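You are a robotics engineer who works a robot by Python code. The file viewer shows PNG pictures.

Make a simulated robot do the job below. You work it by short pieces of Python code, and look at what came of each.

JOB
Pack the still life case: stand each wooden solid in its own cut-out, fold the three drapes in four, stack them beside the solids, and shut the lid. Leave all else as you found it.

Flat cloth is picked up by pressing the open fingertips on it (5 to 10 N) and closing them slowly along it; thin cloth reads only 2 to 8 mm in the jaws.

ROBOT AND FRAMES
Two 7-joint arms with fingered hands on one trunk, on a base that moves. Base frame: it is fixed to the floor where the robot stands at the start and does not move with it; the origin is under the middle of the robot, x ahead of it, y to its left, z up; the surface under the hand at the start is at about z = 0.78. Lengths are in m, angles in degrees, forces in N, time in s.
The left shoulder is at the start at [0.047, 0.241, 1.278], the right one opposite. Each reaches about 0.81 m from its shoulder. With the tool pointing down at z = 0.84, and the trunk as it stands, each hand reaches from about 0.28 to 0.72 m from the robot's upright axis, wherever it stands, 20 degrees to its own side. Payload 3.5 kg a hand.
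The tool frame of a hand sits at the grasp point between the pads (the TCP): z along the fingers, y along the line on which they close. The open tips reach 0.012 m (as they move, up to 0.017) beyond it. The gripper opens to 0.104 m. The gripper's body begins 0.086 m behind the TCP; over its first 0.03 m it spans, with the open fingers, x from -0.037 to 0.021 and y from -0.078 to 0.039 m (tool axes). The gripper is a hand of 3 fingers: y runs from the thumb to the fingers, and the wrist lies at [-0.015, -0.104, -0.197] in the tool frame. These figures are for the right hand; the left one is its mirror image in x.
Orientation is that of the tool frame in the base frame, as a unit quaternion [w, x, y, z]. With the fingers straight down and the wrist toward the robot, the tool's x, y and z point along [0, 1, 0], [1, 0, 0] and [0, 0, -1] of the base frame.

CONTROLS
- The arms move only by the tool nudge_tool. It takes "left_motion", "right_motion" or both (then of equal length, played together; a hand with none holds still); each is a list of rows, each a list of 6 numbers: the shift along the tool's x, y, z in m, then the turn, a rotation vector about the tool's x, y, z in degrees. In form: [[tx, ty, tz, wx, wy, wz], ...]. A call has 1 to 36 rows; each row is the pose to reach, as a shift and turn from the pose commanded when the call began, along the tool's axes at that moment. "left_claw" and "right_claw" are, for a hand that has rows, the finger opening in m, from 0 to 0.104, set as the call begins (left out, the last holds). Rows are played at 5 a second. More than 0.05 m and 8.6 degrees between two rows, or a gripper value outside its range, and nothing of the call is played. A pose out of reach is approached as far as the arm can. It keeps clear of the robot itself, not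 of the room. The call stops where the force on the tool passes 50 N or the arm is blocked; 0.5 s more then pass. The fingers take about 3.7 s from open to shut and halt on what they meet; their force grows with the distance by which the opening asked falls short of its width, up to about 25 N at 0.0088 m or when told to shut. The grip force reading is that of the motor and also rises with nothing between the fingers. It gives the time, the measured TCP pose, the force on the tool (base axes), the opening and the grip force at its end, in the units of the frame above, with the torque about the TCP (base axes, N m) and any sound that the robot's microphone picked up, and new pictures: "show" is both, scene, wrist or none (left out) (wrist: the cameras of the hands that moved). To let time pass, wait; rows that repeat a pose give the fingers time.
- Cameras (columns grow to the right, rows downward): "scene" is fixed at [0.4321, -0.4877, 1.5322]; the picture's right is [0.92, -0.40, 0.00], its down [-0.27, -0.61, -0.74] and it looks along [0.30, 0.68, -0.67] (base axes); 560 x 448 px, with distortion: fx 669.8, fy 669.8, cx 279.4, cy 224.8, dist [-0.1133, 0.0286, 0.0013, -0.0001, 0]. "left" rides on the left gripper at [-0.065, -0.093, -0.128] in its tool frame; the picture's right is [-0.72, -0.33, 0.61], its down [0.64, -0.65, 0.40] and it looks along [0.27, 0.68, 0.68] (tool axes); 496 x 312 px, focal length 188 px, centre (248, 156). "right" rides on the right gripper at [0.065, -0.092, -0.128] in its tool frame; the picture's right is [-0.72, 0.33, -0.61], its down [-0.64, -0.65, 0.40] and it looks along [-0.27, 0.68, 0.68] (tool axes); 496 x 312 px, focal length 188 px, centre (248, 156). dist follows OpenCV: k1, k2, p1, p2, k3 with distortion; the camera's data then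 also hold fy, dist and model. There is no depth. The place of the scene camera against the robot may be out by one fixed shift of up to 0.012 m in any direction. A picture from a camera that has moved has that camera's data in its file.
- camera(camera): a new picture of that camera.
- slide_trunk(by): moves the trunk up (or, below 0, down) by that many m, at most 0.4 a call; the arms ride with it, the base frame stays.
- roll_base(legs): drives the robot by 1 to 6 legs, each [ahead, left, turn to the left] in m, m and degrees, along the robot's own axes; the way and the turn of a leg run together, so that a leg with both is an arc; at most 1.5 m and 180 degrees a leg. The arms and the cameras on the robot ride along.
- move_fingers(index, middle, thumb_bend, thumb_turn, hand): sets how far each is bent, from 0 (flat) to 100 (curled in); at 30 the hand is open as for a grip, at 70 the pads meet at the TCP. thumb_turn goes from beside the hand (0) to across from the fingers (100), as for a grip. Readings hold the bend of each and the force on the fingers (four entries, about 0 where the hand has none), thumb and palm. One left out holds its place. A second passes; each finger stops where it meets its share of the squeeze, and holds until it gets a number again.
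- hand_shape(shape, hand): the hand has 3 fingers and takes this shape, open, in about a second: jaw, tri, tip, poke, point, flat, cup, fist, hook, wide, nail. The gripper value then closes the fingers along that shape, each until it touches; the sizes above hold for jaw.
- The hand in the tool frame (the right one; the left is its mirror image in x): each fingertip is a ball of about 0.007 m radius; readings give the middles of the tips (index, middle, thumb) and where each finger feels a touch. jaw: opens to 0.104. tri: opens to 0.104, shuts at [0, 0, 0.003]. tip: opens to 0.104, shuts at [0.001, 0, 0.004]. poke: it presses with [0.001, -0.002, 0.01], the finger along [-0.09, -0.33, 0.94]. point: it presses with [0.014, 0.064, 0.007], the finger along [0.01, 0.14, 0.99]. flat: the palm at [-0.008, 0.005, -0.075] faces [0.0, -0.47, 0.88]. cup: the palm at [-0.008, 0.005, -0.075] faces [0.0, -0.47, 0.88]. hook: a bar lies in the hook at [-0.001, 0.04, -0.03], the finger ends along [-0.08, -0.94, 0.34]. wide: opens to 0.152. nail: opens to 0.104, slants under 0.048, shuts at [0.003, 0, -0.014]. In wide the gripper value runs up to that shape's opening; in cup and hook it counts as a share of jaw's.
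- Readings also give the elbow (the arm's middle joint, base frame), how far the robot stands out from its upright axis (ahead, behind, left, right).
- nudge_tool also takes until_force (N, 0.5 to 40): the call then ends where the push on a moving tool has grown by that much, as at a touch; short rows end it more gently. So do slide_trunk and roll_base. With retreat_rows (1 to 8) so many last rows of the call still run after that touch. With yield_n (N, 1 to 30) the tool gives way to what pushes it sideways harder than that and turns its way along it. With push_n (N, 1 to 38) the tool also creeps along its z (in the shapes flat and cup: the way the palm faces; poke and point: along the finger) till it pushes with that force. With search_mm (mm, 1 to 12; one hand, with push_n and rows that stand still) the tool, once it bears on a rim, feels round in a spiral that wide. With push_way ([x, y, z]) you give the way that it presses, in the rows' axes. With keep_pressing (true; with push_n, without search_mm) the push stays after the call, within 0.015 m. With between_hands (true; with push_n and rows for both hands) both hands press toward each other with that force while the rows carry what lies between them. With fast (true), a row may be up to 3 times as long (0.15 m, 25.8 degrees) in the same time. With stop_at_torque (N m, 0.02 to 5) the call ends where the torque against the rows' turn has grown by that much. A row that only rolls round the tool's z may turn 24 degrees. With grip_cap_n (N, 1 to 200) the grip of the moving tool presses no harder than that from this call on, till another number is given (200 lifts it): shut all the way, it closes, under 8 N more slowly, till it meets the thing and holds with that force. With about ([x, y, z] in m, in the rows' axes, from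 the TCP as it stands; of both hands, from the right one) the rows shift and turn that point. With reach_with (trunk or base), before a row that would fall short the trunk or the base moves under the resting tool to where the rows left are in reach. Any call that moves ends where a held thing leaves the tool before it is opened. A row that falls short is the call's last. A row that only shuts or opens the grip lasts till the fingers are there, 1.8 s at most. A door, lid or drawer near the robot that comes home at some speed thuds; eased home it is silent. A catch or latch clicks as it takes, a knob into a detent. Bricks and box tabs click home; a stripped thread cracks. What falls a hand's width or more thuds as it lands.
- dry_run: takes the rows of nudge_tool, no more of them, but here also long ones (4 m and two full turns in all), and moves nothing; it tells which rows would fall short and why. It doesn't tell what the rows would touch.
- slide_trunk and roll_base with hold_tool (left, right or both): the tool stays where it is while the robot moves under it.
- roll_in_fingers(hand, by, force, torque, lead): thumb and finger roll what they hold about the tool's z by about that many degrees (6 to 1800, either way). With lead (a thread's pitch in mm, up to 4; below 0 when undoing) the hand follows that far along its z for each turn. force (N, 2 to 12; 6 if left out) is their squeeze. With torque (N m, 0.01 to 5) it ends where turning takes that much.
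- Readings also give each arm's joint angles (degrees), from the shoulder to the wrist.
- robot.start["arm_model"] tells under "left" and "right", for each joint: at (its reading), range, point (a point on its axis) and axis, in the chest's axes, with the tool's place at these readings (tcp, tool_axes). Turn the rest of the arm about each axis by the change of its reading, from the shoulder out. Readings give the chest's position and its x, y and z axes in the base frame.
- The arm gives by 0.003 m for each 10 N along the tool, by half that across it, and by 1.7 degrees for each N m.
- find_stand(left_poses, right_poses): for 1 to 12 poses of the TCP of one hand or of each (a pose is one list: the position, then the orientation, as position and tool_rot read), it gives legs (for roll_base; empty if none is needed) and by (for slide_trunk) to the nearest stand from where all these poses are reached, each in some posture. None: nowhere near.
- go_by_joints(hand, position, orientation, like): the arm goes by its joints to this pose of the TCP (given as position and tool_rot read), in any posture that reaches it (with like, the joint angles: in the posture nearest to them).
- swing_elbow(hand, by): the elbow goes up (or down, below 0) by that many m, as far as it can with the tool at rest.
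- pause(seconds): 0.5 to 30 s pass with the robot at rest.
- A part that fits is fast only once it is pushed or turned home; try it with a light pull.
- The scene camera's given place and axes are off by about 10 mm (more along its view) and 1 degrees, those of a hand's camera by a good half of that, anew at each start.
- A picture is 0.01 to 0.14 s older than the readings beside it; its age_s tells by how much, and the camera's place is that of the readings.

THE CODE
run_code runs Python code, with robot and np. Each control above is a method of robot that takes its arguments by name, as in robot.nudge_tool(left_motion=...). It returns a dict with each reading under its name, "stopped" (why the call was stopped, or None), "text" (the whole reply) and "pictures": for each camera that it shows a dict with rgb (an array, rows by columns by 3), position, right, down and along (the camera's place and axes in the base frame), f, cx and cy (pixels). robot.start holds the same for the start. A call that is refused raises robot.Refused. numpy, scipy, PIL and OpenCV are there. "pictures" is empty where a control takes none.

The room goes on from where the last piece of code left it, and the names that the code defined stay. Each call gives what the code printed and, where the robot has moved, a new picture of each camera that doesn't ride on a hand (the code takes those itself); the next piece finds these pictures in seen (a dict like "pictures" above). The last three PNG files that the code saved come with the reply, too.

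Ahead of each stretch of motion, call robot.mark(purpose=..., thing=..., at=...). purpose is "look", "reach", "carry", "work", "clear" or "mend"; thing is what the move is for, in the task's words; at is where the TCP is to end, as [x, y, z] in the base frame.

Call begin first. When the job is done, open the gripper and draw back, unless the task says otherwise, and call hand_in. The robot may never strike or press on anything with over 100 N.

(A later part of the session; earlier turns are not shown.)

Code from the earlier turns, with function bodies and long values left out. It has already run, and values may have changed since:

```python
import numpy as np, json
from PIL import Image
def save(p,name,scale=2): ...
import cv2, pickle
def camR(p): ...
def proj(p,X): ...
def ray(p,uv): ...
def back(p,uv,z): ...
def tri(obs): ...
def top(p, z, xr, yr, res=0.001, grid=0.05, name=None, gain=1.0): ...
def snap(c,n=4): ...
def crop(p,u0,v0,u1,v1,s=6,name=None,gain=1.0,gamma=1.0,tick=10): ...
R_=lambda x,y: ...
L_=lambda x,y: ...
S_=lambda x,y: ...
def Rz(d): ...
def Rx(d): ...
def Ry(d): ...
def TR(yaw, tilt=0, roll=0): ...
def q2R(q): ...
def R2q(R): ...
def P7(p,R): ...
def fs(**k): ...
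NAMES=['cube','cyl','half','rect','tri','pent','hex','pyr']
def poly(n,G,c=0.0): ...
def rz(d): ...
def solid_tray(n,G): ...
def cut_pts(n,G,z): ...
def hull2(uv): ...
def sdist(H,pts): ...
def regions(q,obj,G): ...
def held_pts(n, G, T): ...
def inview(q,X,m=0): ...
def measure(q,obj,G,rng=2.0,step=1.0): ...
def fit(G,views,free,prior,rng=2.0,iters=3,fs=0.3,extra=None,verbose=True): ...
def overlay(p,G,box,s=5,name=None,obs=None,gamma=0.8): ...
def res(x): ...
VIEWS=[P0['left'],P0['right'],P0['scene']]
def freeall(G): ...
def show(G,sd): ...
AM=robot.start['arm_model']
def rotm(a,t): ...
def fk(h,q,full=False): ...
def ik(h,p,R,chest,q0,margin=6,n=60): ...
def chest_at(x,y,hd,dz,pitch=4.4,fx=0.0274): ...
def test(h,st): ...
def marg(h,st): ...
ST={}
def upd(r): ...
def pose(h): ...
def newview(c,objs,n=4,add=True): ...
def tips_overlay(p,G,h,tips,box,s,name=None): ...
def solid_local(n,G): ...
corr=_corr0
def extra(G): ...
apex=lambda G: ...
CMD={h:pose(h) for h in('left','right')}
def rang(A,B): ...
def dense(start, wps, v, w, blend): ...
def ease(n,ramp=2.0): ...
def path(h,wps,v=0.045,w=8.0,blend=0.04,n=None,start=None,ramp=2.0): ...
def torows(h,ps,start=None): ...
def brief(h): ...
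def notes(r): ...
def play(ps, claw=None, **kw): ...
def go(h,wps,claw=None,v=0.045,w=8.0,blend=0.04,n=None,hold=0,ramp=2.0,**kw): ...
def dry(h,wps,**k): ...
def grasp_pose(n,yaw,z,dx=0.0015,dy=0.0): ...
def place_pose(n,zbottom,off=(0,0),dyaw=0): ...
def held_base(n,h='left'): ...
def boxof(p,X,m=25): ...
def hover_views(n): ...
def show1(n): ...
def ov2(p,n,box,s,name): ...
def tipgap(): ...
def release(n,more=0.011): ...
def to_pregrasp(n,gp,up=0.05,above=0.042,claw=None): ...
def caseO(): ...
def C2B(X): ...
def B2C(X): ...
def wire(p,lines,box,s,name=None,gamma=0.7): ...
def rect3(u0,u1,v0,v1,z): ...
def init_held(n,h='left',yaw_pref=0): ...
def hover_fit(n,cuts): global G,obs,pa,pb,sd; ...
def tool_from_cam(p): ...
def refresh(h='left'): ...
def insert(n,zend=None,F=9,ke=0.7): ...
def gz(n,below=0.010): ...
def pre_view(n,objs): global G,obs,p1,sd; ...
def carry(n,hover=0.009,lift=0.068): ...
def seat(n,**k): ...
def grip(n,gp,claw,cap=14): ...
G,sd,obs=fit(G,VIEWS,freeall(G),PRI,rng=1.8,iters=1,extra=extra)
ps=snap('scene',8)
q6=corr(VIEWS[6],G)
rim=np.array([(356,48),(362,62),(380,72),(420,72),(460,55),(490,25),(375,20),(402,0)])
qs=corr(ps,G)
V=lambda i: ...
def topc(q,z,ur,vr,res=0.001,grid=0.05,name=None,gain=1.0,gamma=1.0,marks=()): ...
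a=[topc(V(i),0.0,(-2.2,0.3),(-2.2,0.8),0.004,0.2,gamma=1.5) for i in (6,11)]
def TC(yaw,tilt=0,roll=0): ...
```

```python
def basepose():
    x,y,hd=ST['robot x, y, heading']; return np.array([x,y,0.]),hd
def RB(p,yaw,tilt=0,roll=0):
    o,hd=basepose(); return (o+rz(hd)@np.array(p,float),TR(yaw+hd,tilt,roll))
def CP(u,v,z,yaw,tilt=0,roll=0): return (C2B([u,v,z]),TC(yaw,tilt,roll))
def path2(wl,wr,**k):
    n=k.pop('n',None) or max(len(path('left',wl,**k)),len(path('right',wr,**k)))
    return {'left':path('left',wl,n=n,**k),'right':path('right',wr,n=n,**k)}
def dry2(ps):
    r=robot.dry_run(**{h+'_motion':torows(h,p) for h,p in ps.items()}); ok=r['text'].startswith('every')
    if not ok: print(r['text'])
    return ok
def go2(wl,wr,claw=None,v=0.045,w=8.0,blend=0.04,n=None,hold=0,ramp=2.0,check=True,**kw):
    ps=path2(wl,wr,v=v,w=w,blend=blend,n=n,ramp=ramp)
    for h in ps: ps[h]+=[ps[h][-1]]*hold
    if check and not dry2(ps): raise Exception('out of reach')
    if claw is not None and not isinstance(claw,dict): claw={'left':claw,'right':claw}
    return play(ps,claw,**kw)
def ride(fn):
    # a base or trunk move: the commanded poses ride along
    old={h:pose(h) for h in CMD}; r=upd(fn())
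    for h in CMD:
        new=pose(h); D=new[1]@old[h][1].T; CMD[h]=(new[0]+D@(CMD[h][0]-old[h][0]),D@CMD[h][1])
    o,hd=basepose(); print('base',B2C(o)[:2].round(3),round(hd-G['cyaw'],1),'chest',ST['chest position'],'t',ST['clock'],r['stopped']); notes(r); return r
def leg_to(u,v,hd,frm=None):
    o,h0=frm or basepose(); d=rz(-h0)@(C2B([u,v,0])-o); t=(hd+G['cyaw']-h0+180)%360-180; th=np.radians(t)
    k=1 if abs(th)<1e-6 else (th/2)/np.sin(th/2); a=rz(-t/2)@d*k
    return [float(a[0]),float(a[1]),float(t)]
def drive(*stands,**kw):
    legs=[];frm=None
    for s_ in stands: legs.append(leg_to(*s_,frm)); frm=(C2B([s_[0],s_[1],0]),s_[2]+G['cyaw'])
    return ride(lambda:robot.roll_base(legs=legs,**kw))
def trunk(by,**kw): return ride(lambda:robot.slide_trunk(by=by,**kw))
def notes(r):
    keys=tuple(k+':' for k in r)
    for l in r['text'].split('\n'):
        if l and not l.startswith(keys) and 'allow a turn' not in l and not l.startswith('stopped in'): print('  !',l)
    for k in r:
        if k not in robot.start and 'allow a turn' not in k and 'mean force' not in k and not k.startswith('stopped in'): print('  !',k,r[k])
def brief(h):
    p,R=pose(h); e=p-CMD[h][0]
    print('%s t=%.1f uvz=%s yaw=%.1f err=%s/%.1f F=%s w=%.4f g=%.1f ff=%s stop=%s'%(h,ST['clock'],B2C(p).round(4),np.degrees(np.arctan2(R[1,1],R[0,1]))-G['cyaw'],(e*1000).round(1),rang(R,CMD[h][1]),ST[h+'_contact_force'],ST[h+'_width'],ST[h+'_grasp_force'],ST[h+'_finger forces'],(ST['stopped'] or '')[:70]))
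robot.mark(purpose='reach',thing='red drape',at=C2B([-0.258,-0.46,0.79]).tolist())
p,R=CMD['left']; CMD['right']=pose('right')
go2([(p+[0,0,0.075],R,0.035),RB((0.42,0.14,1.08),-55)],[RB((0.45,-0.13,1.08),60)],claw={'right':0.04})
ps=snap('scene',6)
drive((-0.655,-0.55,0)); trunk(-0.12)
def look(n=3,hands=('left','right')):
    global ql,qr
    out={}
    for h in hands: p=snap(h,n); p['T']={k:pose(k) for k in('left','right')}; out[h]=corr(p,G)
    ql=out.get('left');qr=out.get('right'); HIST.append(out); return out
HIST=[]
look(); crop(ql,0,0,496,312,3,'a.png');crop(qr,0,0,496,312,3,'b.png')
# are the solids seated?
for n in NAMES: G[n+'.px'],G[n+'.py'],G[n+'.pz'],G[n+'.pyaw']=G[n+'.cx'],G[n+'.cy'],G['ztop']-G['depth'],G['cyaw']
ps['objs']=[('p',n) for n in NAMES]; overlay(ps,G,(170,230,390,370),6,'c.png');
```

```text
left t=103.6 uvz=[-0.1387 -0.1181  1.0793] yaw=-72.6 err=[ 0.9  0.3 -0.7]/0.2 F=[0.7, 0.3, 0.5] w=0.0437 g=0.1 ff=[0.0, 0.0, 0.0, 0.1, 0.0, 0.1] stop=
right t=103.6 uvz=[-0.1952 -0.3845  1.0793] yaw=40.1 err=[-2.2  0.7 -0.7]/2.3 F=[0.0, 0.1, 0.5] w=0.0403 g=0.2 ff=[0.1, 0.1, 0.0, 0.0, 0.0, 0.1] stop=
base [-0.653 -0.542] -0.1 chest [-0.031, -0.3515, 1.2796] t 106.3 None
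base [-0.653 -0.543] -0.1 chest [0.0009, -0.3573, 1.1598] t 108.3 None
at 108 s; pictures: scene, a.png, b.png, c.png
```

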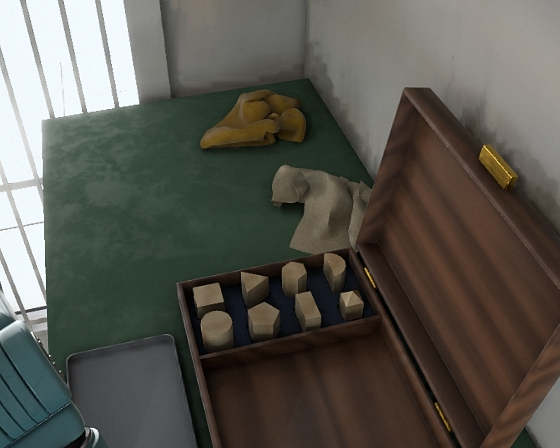

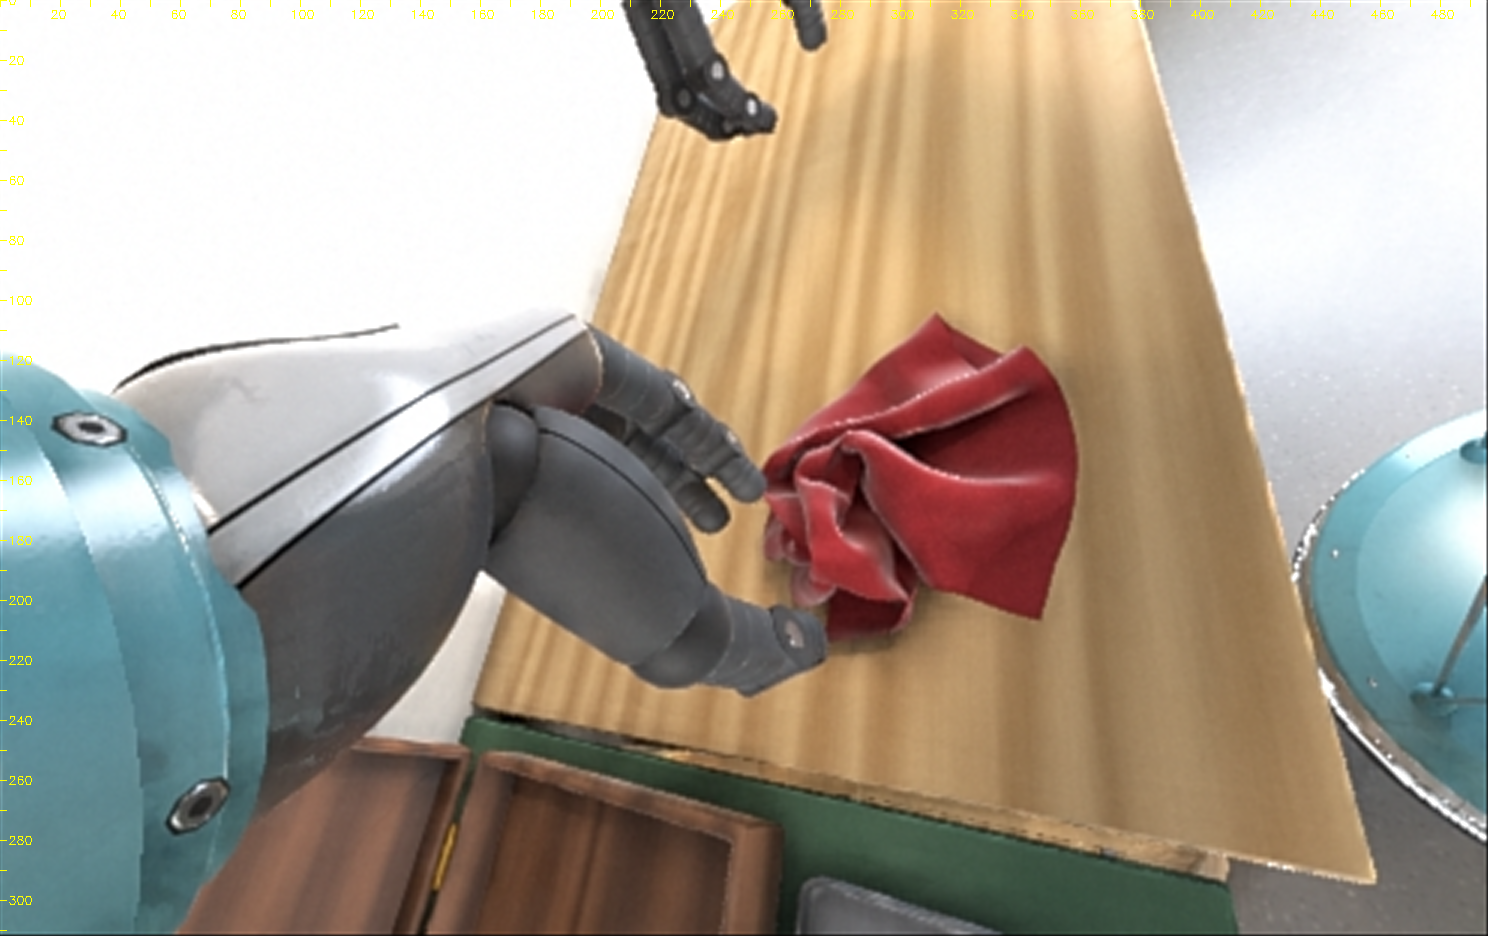

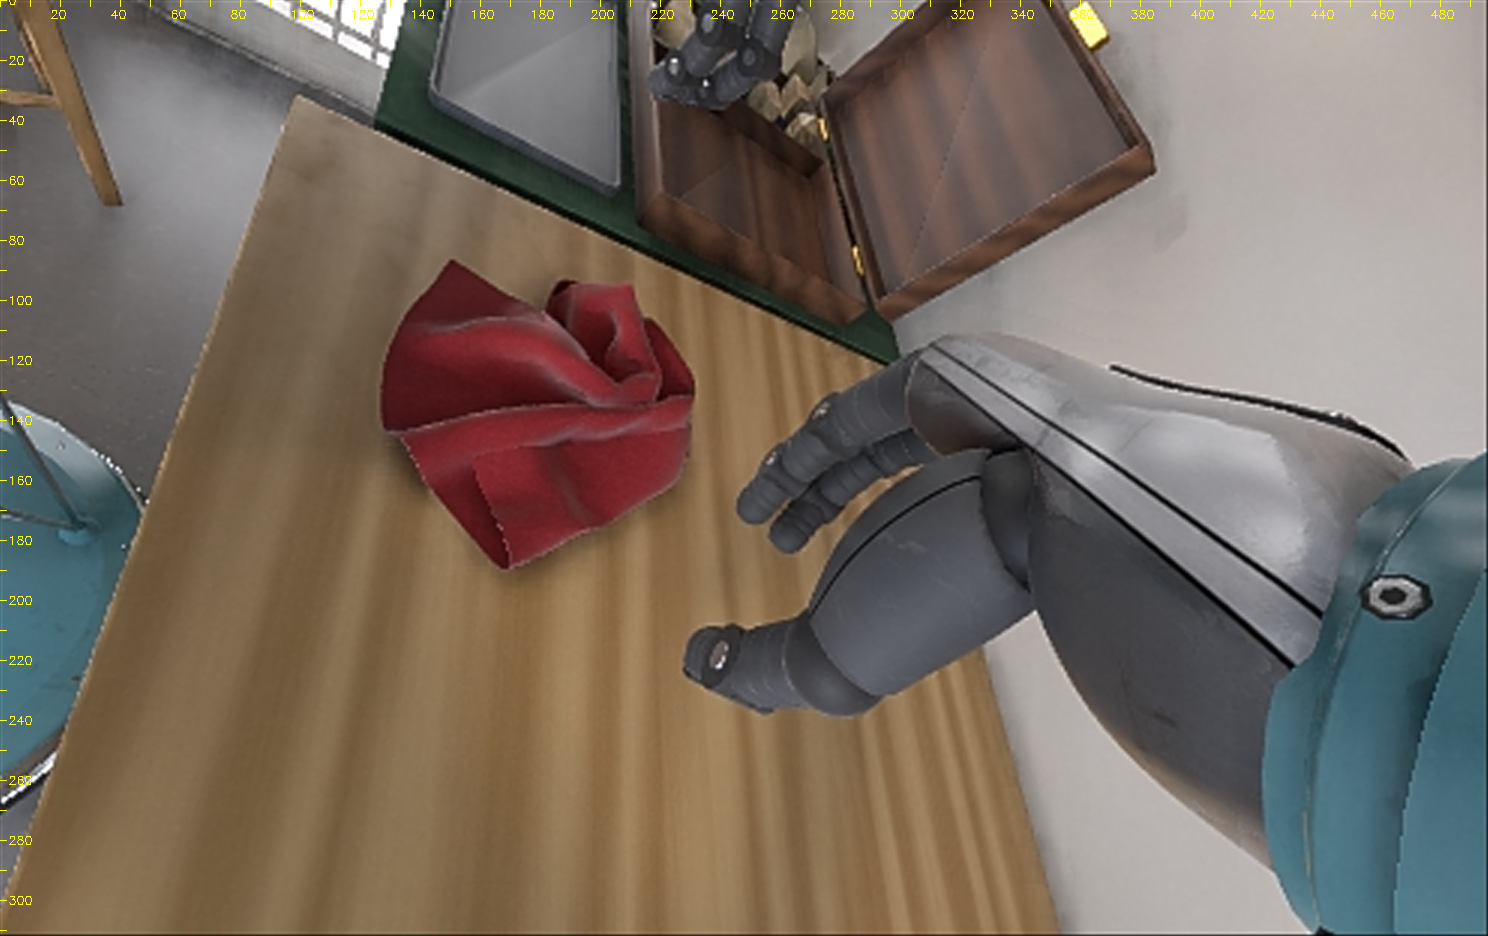

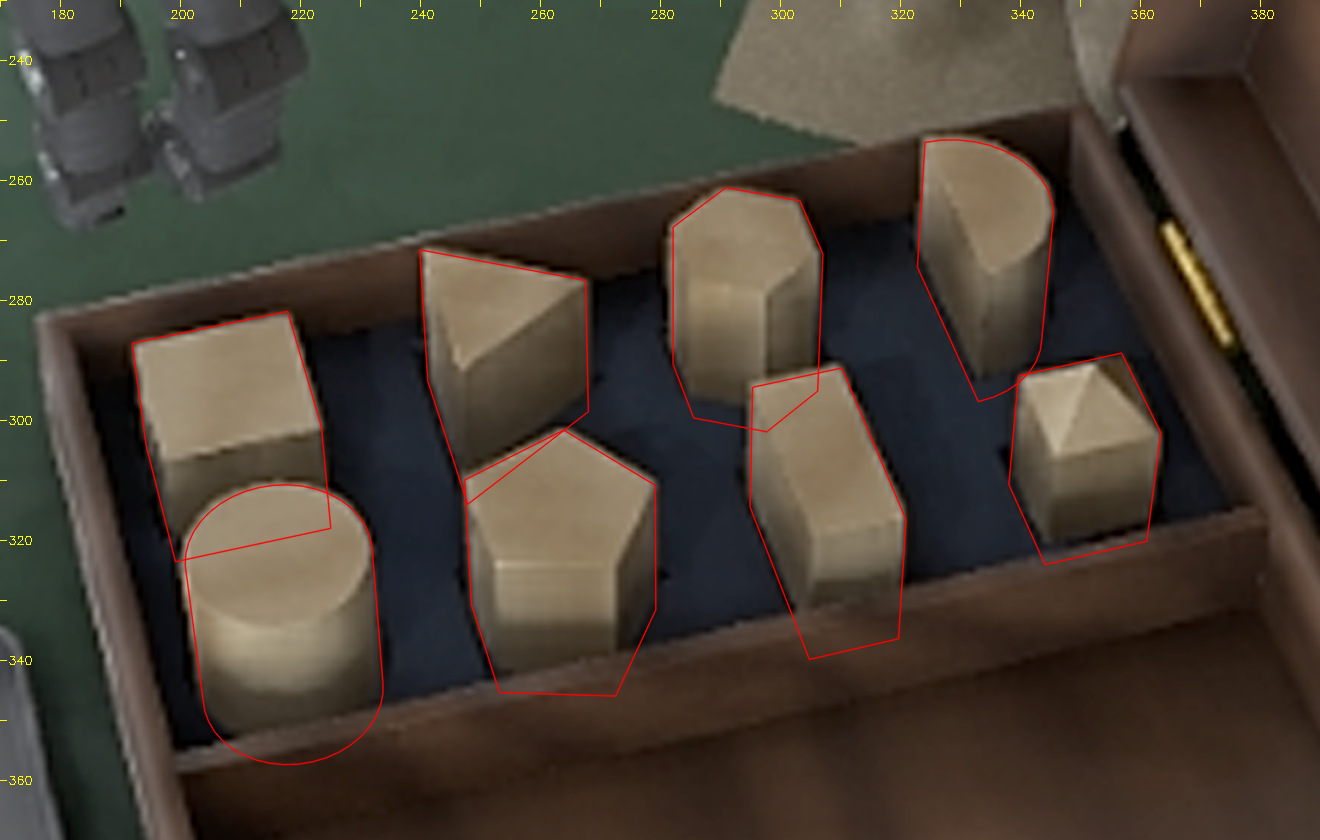

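```python
crop(ql,245,95,370,220,9,'a.png',gamma=0.7);crop(qr,120,75,245,200,9,'b.png',gamma=0.6)
Image.fromarray(np.hstack([topc(q,0.782,(-0.33,-0.05),(-0.68,-0.38),0.0004,0.02,gamma=0.7) for q in(ql,qr)])).save('c.png')
def T3(a,b):
    X,e=tri([(ql,a),(qr,b)]); return B2C(X).round(4),np.array(e).ravel()
print(T3((346.5,206.3),(150.7,86.3)),T3((312.5,104.3),(169,190)))
print(B2C(back(qr,(39,68),0)), ST['chest axes'])
```

```text
(array([-0.2732, -0.427 ,  0.7803]), array([-0.2,  0. , -0.2, -0. ])) (array([-0.227 , -0.6319,  0.7893]), array([ 0.4, -0.1,  0.5, -0. ]))
[-0.64866813  0.16803303  0.        ] [[0.9768, -0.1344, -0.167], [0.1363, 0.9907, 0.0001], [0.1654, -0.0228, 0.986]]
at 108 s; pictures: a.png, b.png, c.png
```

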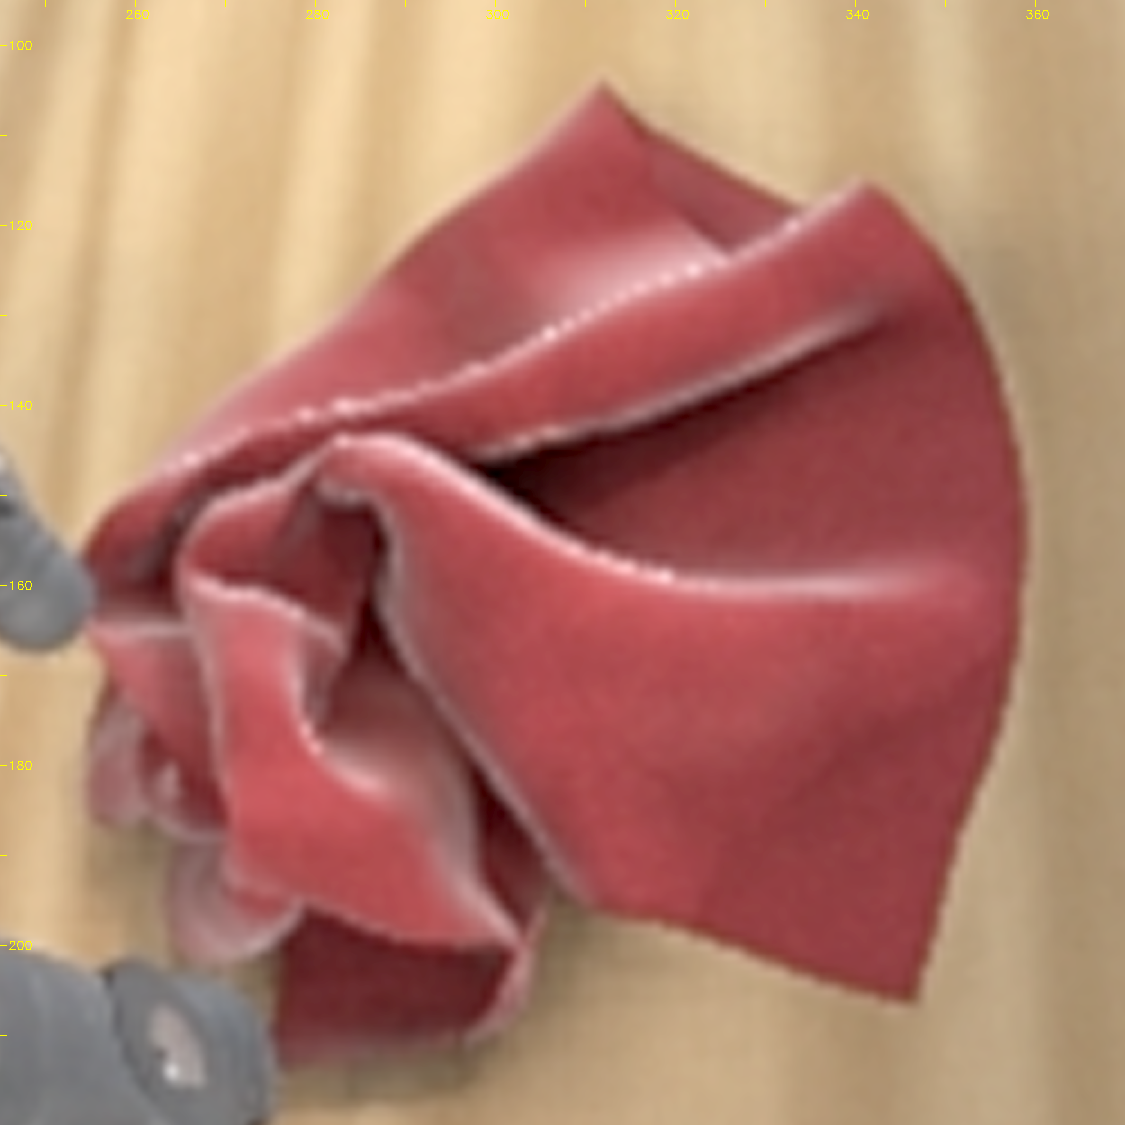

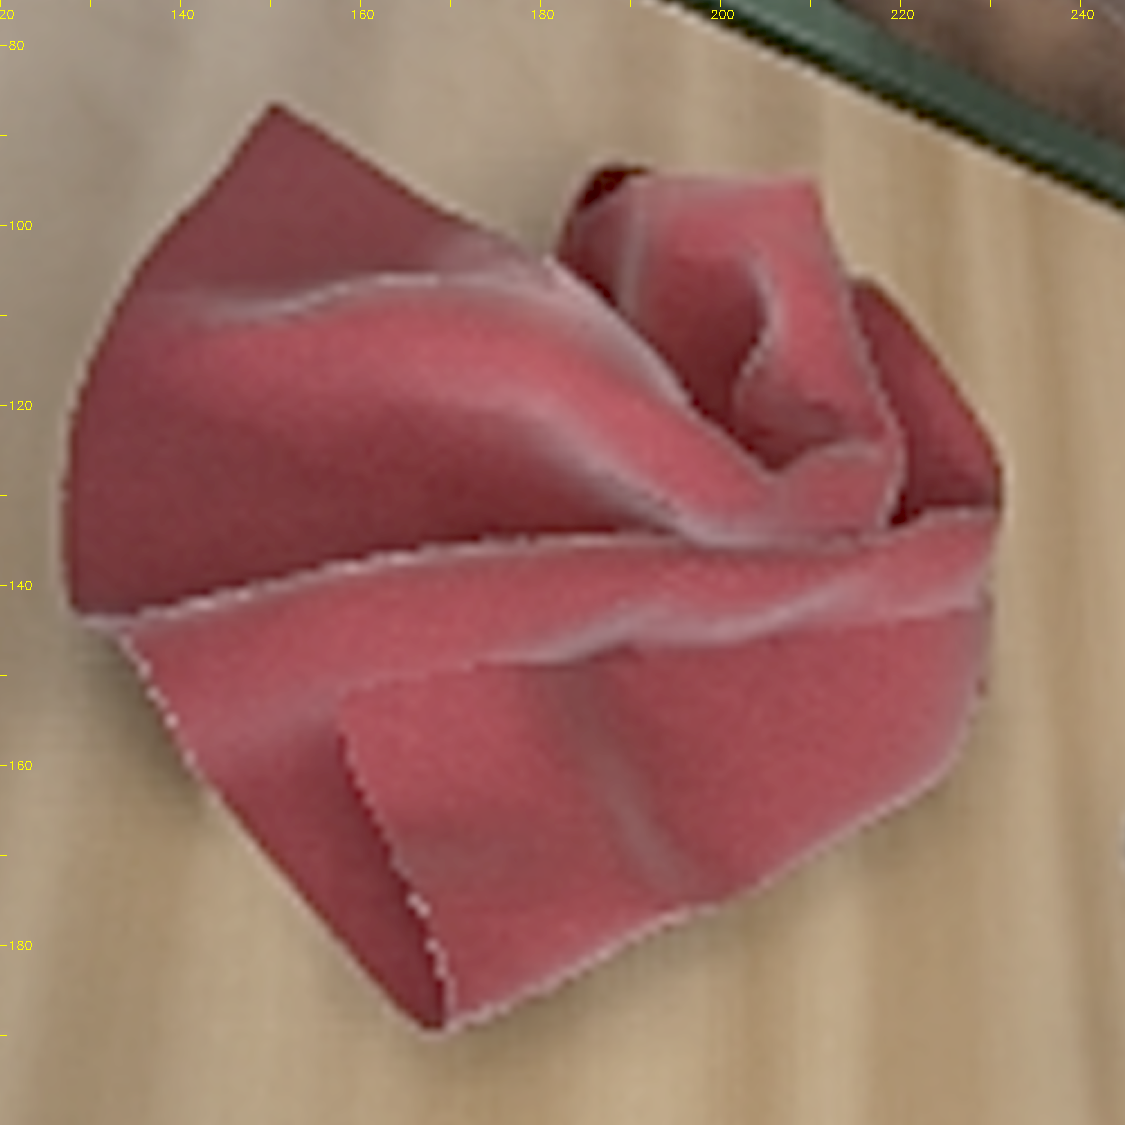

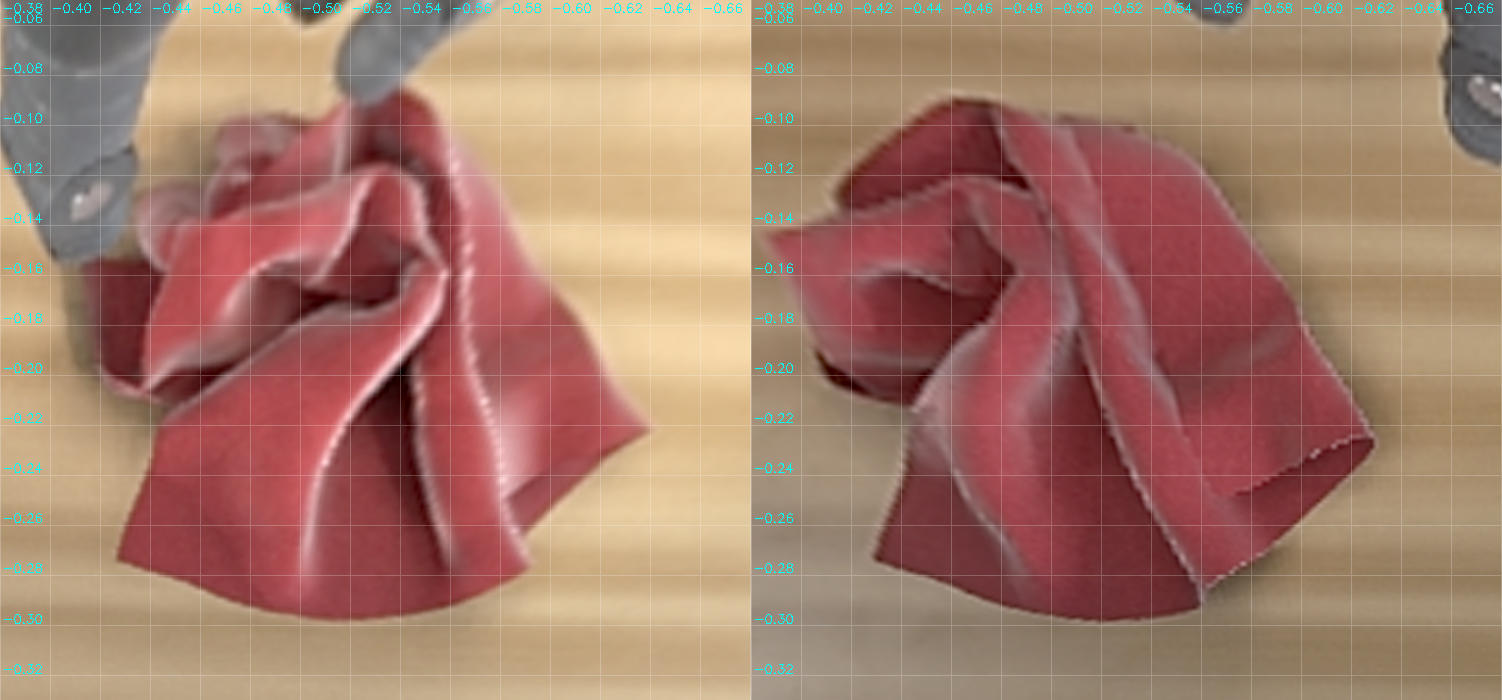

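```python
ZT=0.780
def dirv(yaw): return np.array([np.cos(np.radians(yaw)),np.sin(np.radians(yaw))])
def pinch_pose(h,corner,yaw,claw=0.03,inset=0.010,z=None):
    c=np.array(corner)+dirv(yaw)*(inset+(claw+0.0145)/2); P=CP(c[0],c[1],z or ZT+0.016,yaw)
    return P[0]-P[1]@np.array([0.002 if h=='left' else -0.002,0,0]),P[1]
def press(hands,F=6,rows=3,**kw):
    return play({h:[CMD[h]]*rows for h in hands},push_n=F,**kw)
def shut(hands,F=6,rows=2,cap=200):
    return play({h:[CMD[h]]*rows for h in hands},{h:0.0 for h in hands},push_n=F,grip_cap_n=cap)
def touch_down(tg,F=4):
    ps={h:path(h,[(CMD[h][0]+[0,0,-0.012],CMD[h][1])],n=3,ramp=1) for h in tg}
    return play(ps,until_force=F)
pp=pinch_pose('left',(-0.2732,-0.427),-63)
robot.mark(purpose='reach',thing='red drape',at=pp[0].tolist())
go('left',[(pp[0]+[0,0,0.05],pp[1]),pp],claw=0.030,v=0.035)
robot.mark(purpose='work',thing='red drape',at=(pp[0]-[0,0,0.005]).tolist())
r=press(['left']); print(ST['left_fingertips'])
look(2); a=np.hstack([crop(ql,190,130,330,250,5,gamma=0.7),crop(qr,110,40,250,160,5,gamma=0.7)])
r=shut(['left']); print(ST['left_fingertips'])
look(2); b=np.hstack([crop(ql,190,130,330,250,5,gamma=0.7),crop(qr,110,40,250,160,5,gamma=0.7)])
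Image.fromarray(np.vstack([a,b])).save('a.png')
```

```text
left t=110.4 uvz=[-0.2593 -0.4556  0.7941] yaw=-62.8 err=[ 1.2  0.9 -1.9]/0.5 F=[0.6, 1.0, -0.3] w=0.0290 g=0.0 ff=[0.1, 0.0, 0.0, 0.0, 0.1, 0.1] stop=
left t=111.2 uvz=[-0.2587 -0.4567  0.7921] yaw=-62.8 err=[0. 0. 0.]/0.0 F=[0.7, 1.5, 8.2] w=0.0294 g=0.1 ff=[0.0, 0.1, 0.0, 0.0, 0.8, 0.1] stop=
  ! left_touch [None, None, [-0.0045, -0.0267, 0.0127]]
[[-0.0062, 0.0209, 0.0039], [0.0111, 0.0209, 0.0037], [0.0001, -0.0233, 0.0027]]
left t=113.8 uvz=[-0.2587 -0.4568  0.7936] yaw=-62.9 err=[0. 0. 0.]/0.0 F=[0.8, -0.3, -0.3] w=0.0000 g=25.0 ff=[0.0, 0.1, 0.0, 0.0, 0.0, 0.0] stop=stopped in row 2 (left hand): the force on the tool passed its limit a
  ! stops so far 1, the hardest at 62 N
[[-0.0064, -0.0032, 0.0021], [0.0123, 0.0005, 0.0031], [0.0032, 0.0003, 0.001]]
at 114 s; hardest force stop 62 N; pictures: scene, a.png
```

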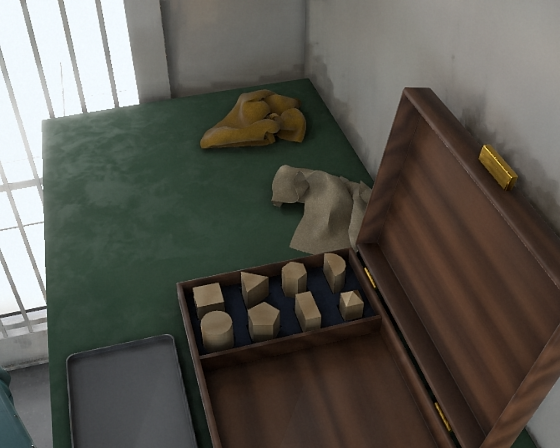

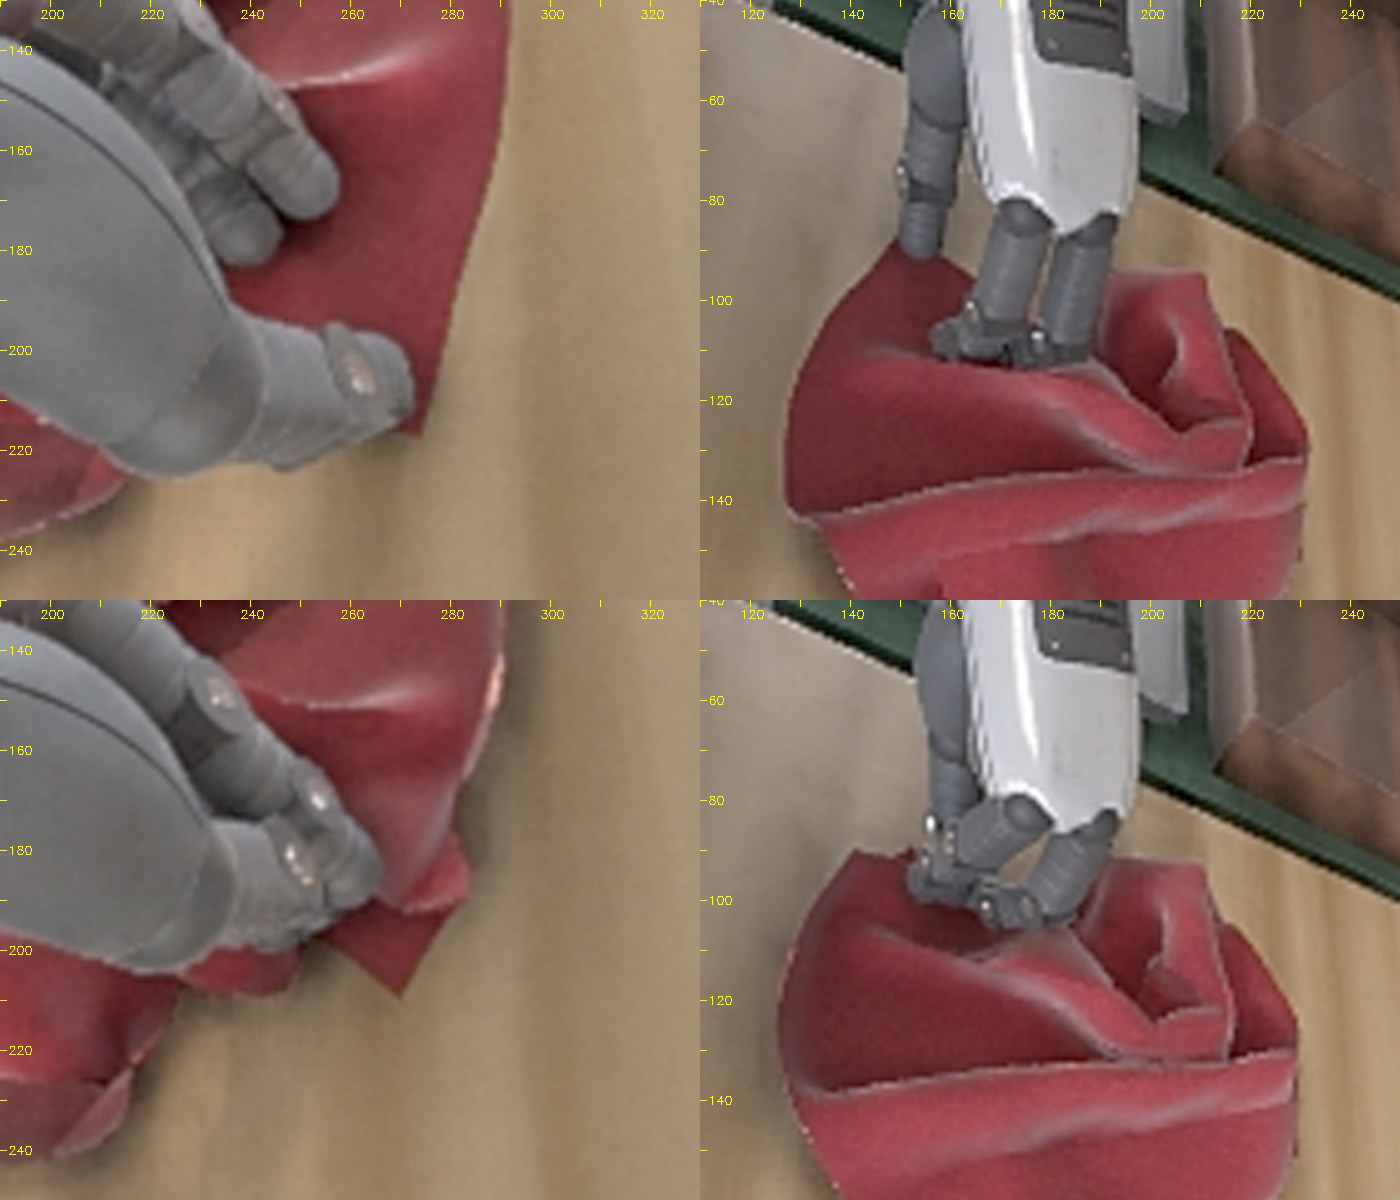

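```python
print(r['text'])
p,R=CMD['left']
robot.mark(purpose='carry',thing='red drape',at=(p+[0,0,0.035]).tolist())
go('left',[(p+[0,0,0.035],R)],v=0.015); print(ST['left_fingertips'])
look(2); b=np.hstack([crop(ql,190,130,330,250,5,gamma=0.7),crop(qr,110,20,250,140,5,gamma=0.7)]);Image.fromarray(b).save('a.png')
```

```text
clock: 113.8
left_position: [0.3435, -0.3157, 0.7936]
left_tool_rot: [0.0, 0.986, 0.167, -0.004]
left_contact_force: [0.8, -0.3, -0.3]
left_mean force: [1.93, -1.91, 3.54]
left_wrist_torque: [0.01, 0.1, -0.06]
left_width: 0.0
left_grasp_force: 25.0
left_shape: jaw
left_bend: [72.0, 72.0, 70.0, 100.0]
left_finger forces: [0.0, 0.1, 0.0, 0.0, 0.0, 0.0]
left_fingertips: [[-0.0064, -0.0032, 0.0021], [0.0123, 0.0005, 0.0031], [0.0032, 0.0003, 0.001]]
left_joint angles: [48.9, 45.6, -66.2, 122.5, 50.5, -57.8, 5.8]
left_elbow: [0.233, 0.053, 0.986]
right_position: [0.3655, -0.543, 0.9595]
right_tool_rot: [0.004, 0.343, 0.939, -0.003]
right_contact_force: [-0.3, -0.1, 0.4]
right_mean force: [-0.02, 0.0, 0.1]
right_wrist_torque: [-0.03, -0.04, -0.01]
right_width: 0.0403
right_grasp_force: 0.1
right_shape: jaw
right_bend: [55.0, 55.0, 55.0, 100.0]
right_finger forces: [0.1, 0.0, 0.0, 0.0, 0.0, 0.1]
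right_fingertips: [[0.006, 0.0264, 0.0031], [-0.0108, 0.0277, 0.0043], [-0.0005, -0.0274, 0.0026]]
right_joint angles: [84.7, 55.1, -72.2, 124.4, -101.1, 63.1, -169.1]
right_elbow: [0.145, -0.854, 1.115]
left joints allow a turn about the tool's z of: [200.0, -100.0]
trunk travel left (down, up): [-0.254, 0.5]
robot x, y, heading: [-0.0585, -0.3472, -7.9]
stands out: [0.5, 0.24, 0.51, 0.54]
chest position: [0.0014, -0.3575, 1.1597]
chest axes: [[0.9767, -0.1343, -0.1675], [0.1363, 0.9907, 0.0002], [0.1659, -0.023, 0.9859]]
stops so far: 1, the hardest at 62 N
stopped in row 2 (left hand): the force on the tool passed its limit at 62 N (the readings are from after the stop); the commanded pose is now the measured one
left t=115.3 uvz=[-0.2593 -0.4568  0.8281] yaw=-62.9 err=[-0.6  0.1 -0.5]/0.0 F=[1.1, 0.0, -0.5] w=0.0000 g=3.4 ff=[0.0, 0.1, 0.0, 0.0, 0.0, 0.0] stop=
  ! stops so far 1, the hardest at 62 N
[[-0.0076, 0.0021, 0.0038], [0.0119, 0.0035, 0.0044], [0.004, -0.002, 0.0026]]
at 115 s; pictures: scene, a.png
```

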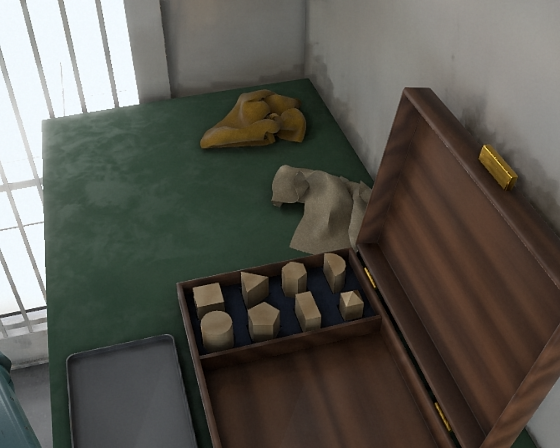

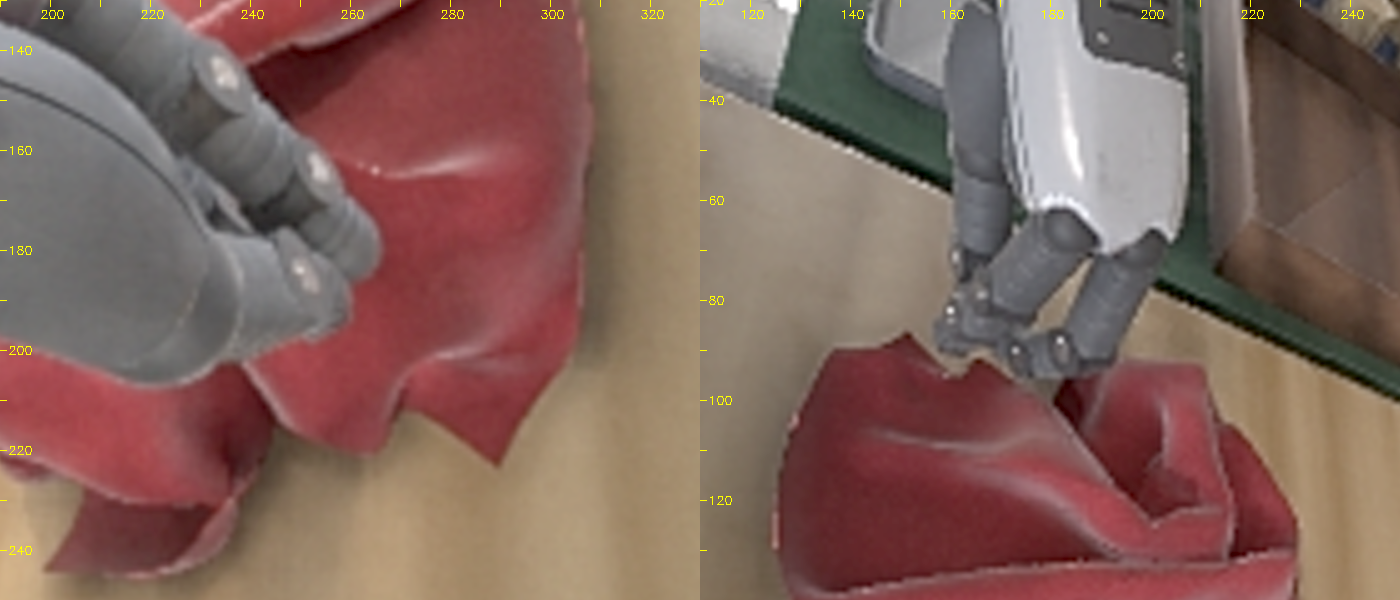

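```python
look(4)
print(T3((289.5,223.5),(151.5,87)),T3((304.5,201),(137.5,90)),T3((271.5,211),(159,96)),T3((262,221),(165,92)))
Image.fromarray(np.hstack([topc(q,0.782,(-0.33,-0.17),(-0.56,-0.38),0.00025,0.02,gamma=0.7) for q in(ql,qr)])).save('a.png')
crop(ql,225,150,325,235,12,'b.png',gamma=0.7);crop(qr,120,70,200,130,14,'c.png',gamma=0.6);
```

```text
(array([-0.2714, -0.4277,  0.7789]), array([-0.2,  0.1, -0.1,  0. ])) (array([-0.2916, -0.4474,  0.7804]), array([ 1.4, -0.4,  0.9,  0. ])) (array([-0.2543, -0.4424,  0.7797]), array([ 1.9, -0.6,  1.1, -0.2])) (array([-0.2456, -0.4319,  0.7852]), array([ 1.8, -0.6,  1.1, -0.2]))
at 115 s; pictures: a.png, b.png, c.png
```

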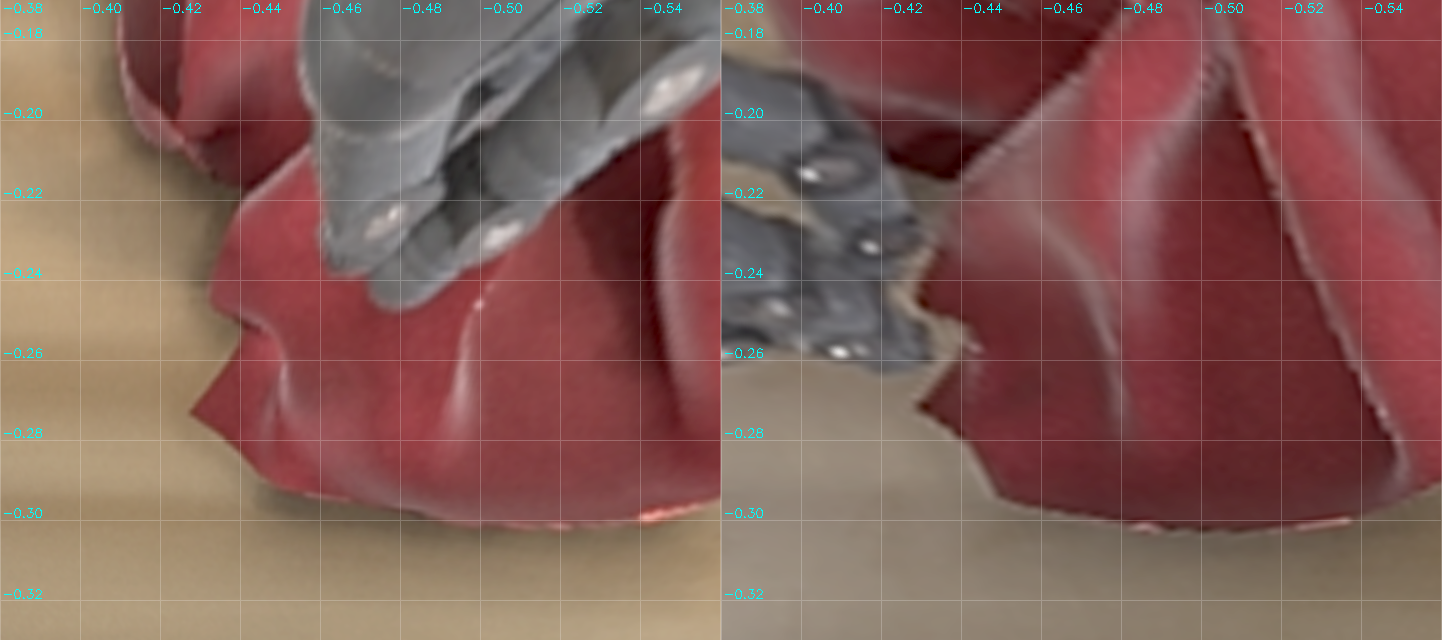

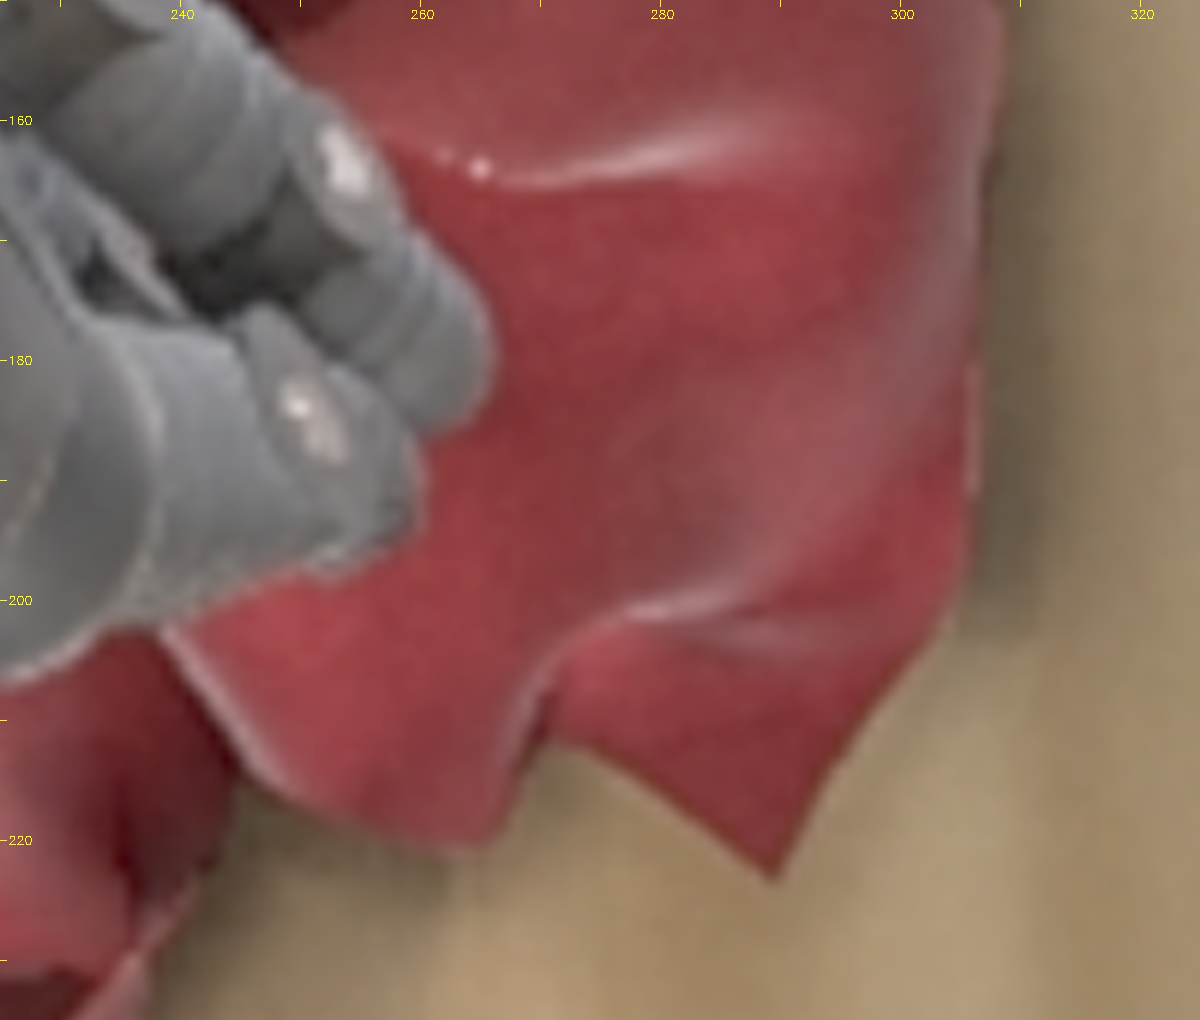

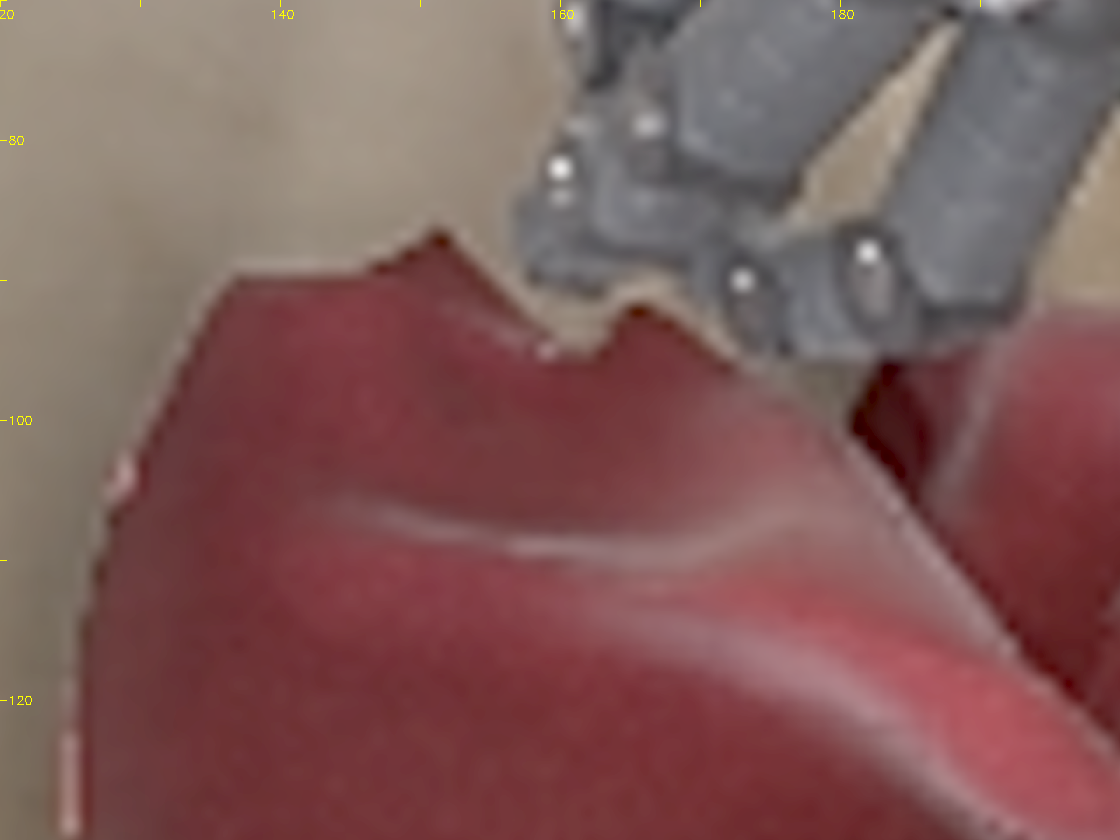

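```python
pp=pinch_pose('left',(-0.2714,-0.4277),-72,claw=0.058,inset=0.014)
robot.mark(purpose='mend',thing='red drape',at=pp[0].tolist())
p,R=CMD['left']
go('left',[(pp[0]+[0,0,0.035],pp[1])],claw=0.058,n=8)
go('left',[pp],v=0.015)
r=press(['left'],F=6,rows=2); print(ST['left_fingertips'])
look(2); a=np.hstack([crop(ql,190,120,330,250,5,gamma=0.7),crop(qr,110,30,250,160,5,gamma=0.7)])
r=shut(['left'],F=5,rows=2,cap=7); print(ST['left_fingertips'],ST['left_bend'])
look(2); b=np.hstack([crop(ql,190,120,330,250,5,gamma=0.7),crop(qr,110,30,250,160,5,gamma=0.7)])
Image.fromarray(np.vstack([a,b])).save('a.png')
```

```text
left t=117.6 uvz=[-0.2581 -0.4764  0.8307] yaw=-71.7 err=[-0.4 -0.3 -0.3]/0.4 F=[1.1, -0.2, -0.3] w=0.0597 g=0.1 ff=[0.1, 0.0, 0.1, 0.1, 0.1, 0.0] stop=
  ! stops so far 1, the hardest at 62 N
left t=118.9 uvz=[-0.2585 -0.4764  0.7954] yaw=-72.2 err=[-0.7 -0.2 -0.6]/0.3 F=[1.0, 0.9, 0.5] w=0.0596 g=0.0 ff=[0.0, 0.0, 0.0, 0.1, 0.0, 0.0] stop=
  ! stops so far 1, the hardest at 62 N
left t=119.6 uvz=[-0.2584 -0.4768  0.7923] yaw=-72.3 err=[0. 0. 0.]/0.0 F=[0.2, -0.1, 3.1] w=0.0596 g=0.2 ff=[0.0, 0.0, 0.1, 0.0, 0.0, 0.0] stop=
  ! stops so far 1, the hardest at 62 N
[[-0.0057, 0.0371, 0.0043], [0.0109, 0.0364, 0.0045], [-0.0005, -0.0371, 0.0033]]
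left t=122.6 uvz=[-0.2583 -0.4768  0.7931] yaw=-72.3 err=[0. 0. 0.]/0.0 F=[0.4, 0.1, 3.3] w=0.0000 g=7.5 ff=[0.0, 0.1, 0.0, 0.1, 1.3, 0.0] stop=
  ! left_touch [None, None, [-0.0028, -0.0164, 0.0133]]
  ! stops so far 1, the hardest at 62 N
[[-0.0067, 0.002, 0.0043], [0.0114, 0.0033, 0.0045], [0.0014, -0.011, 0.0044]] [70.0, 71.0, 70.0, 100.0]
at 123 s; pictures: scene, a.png
```

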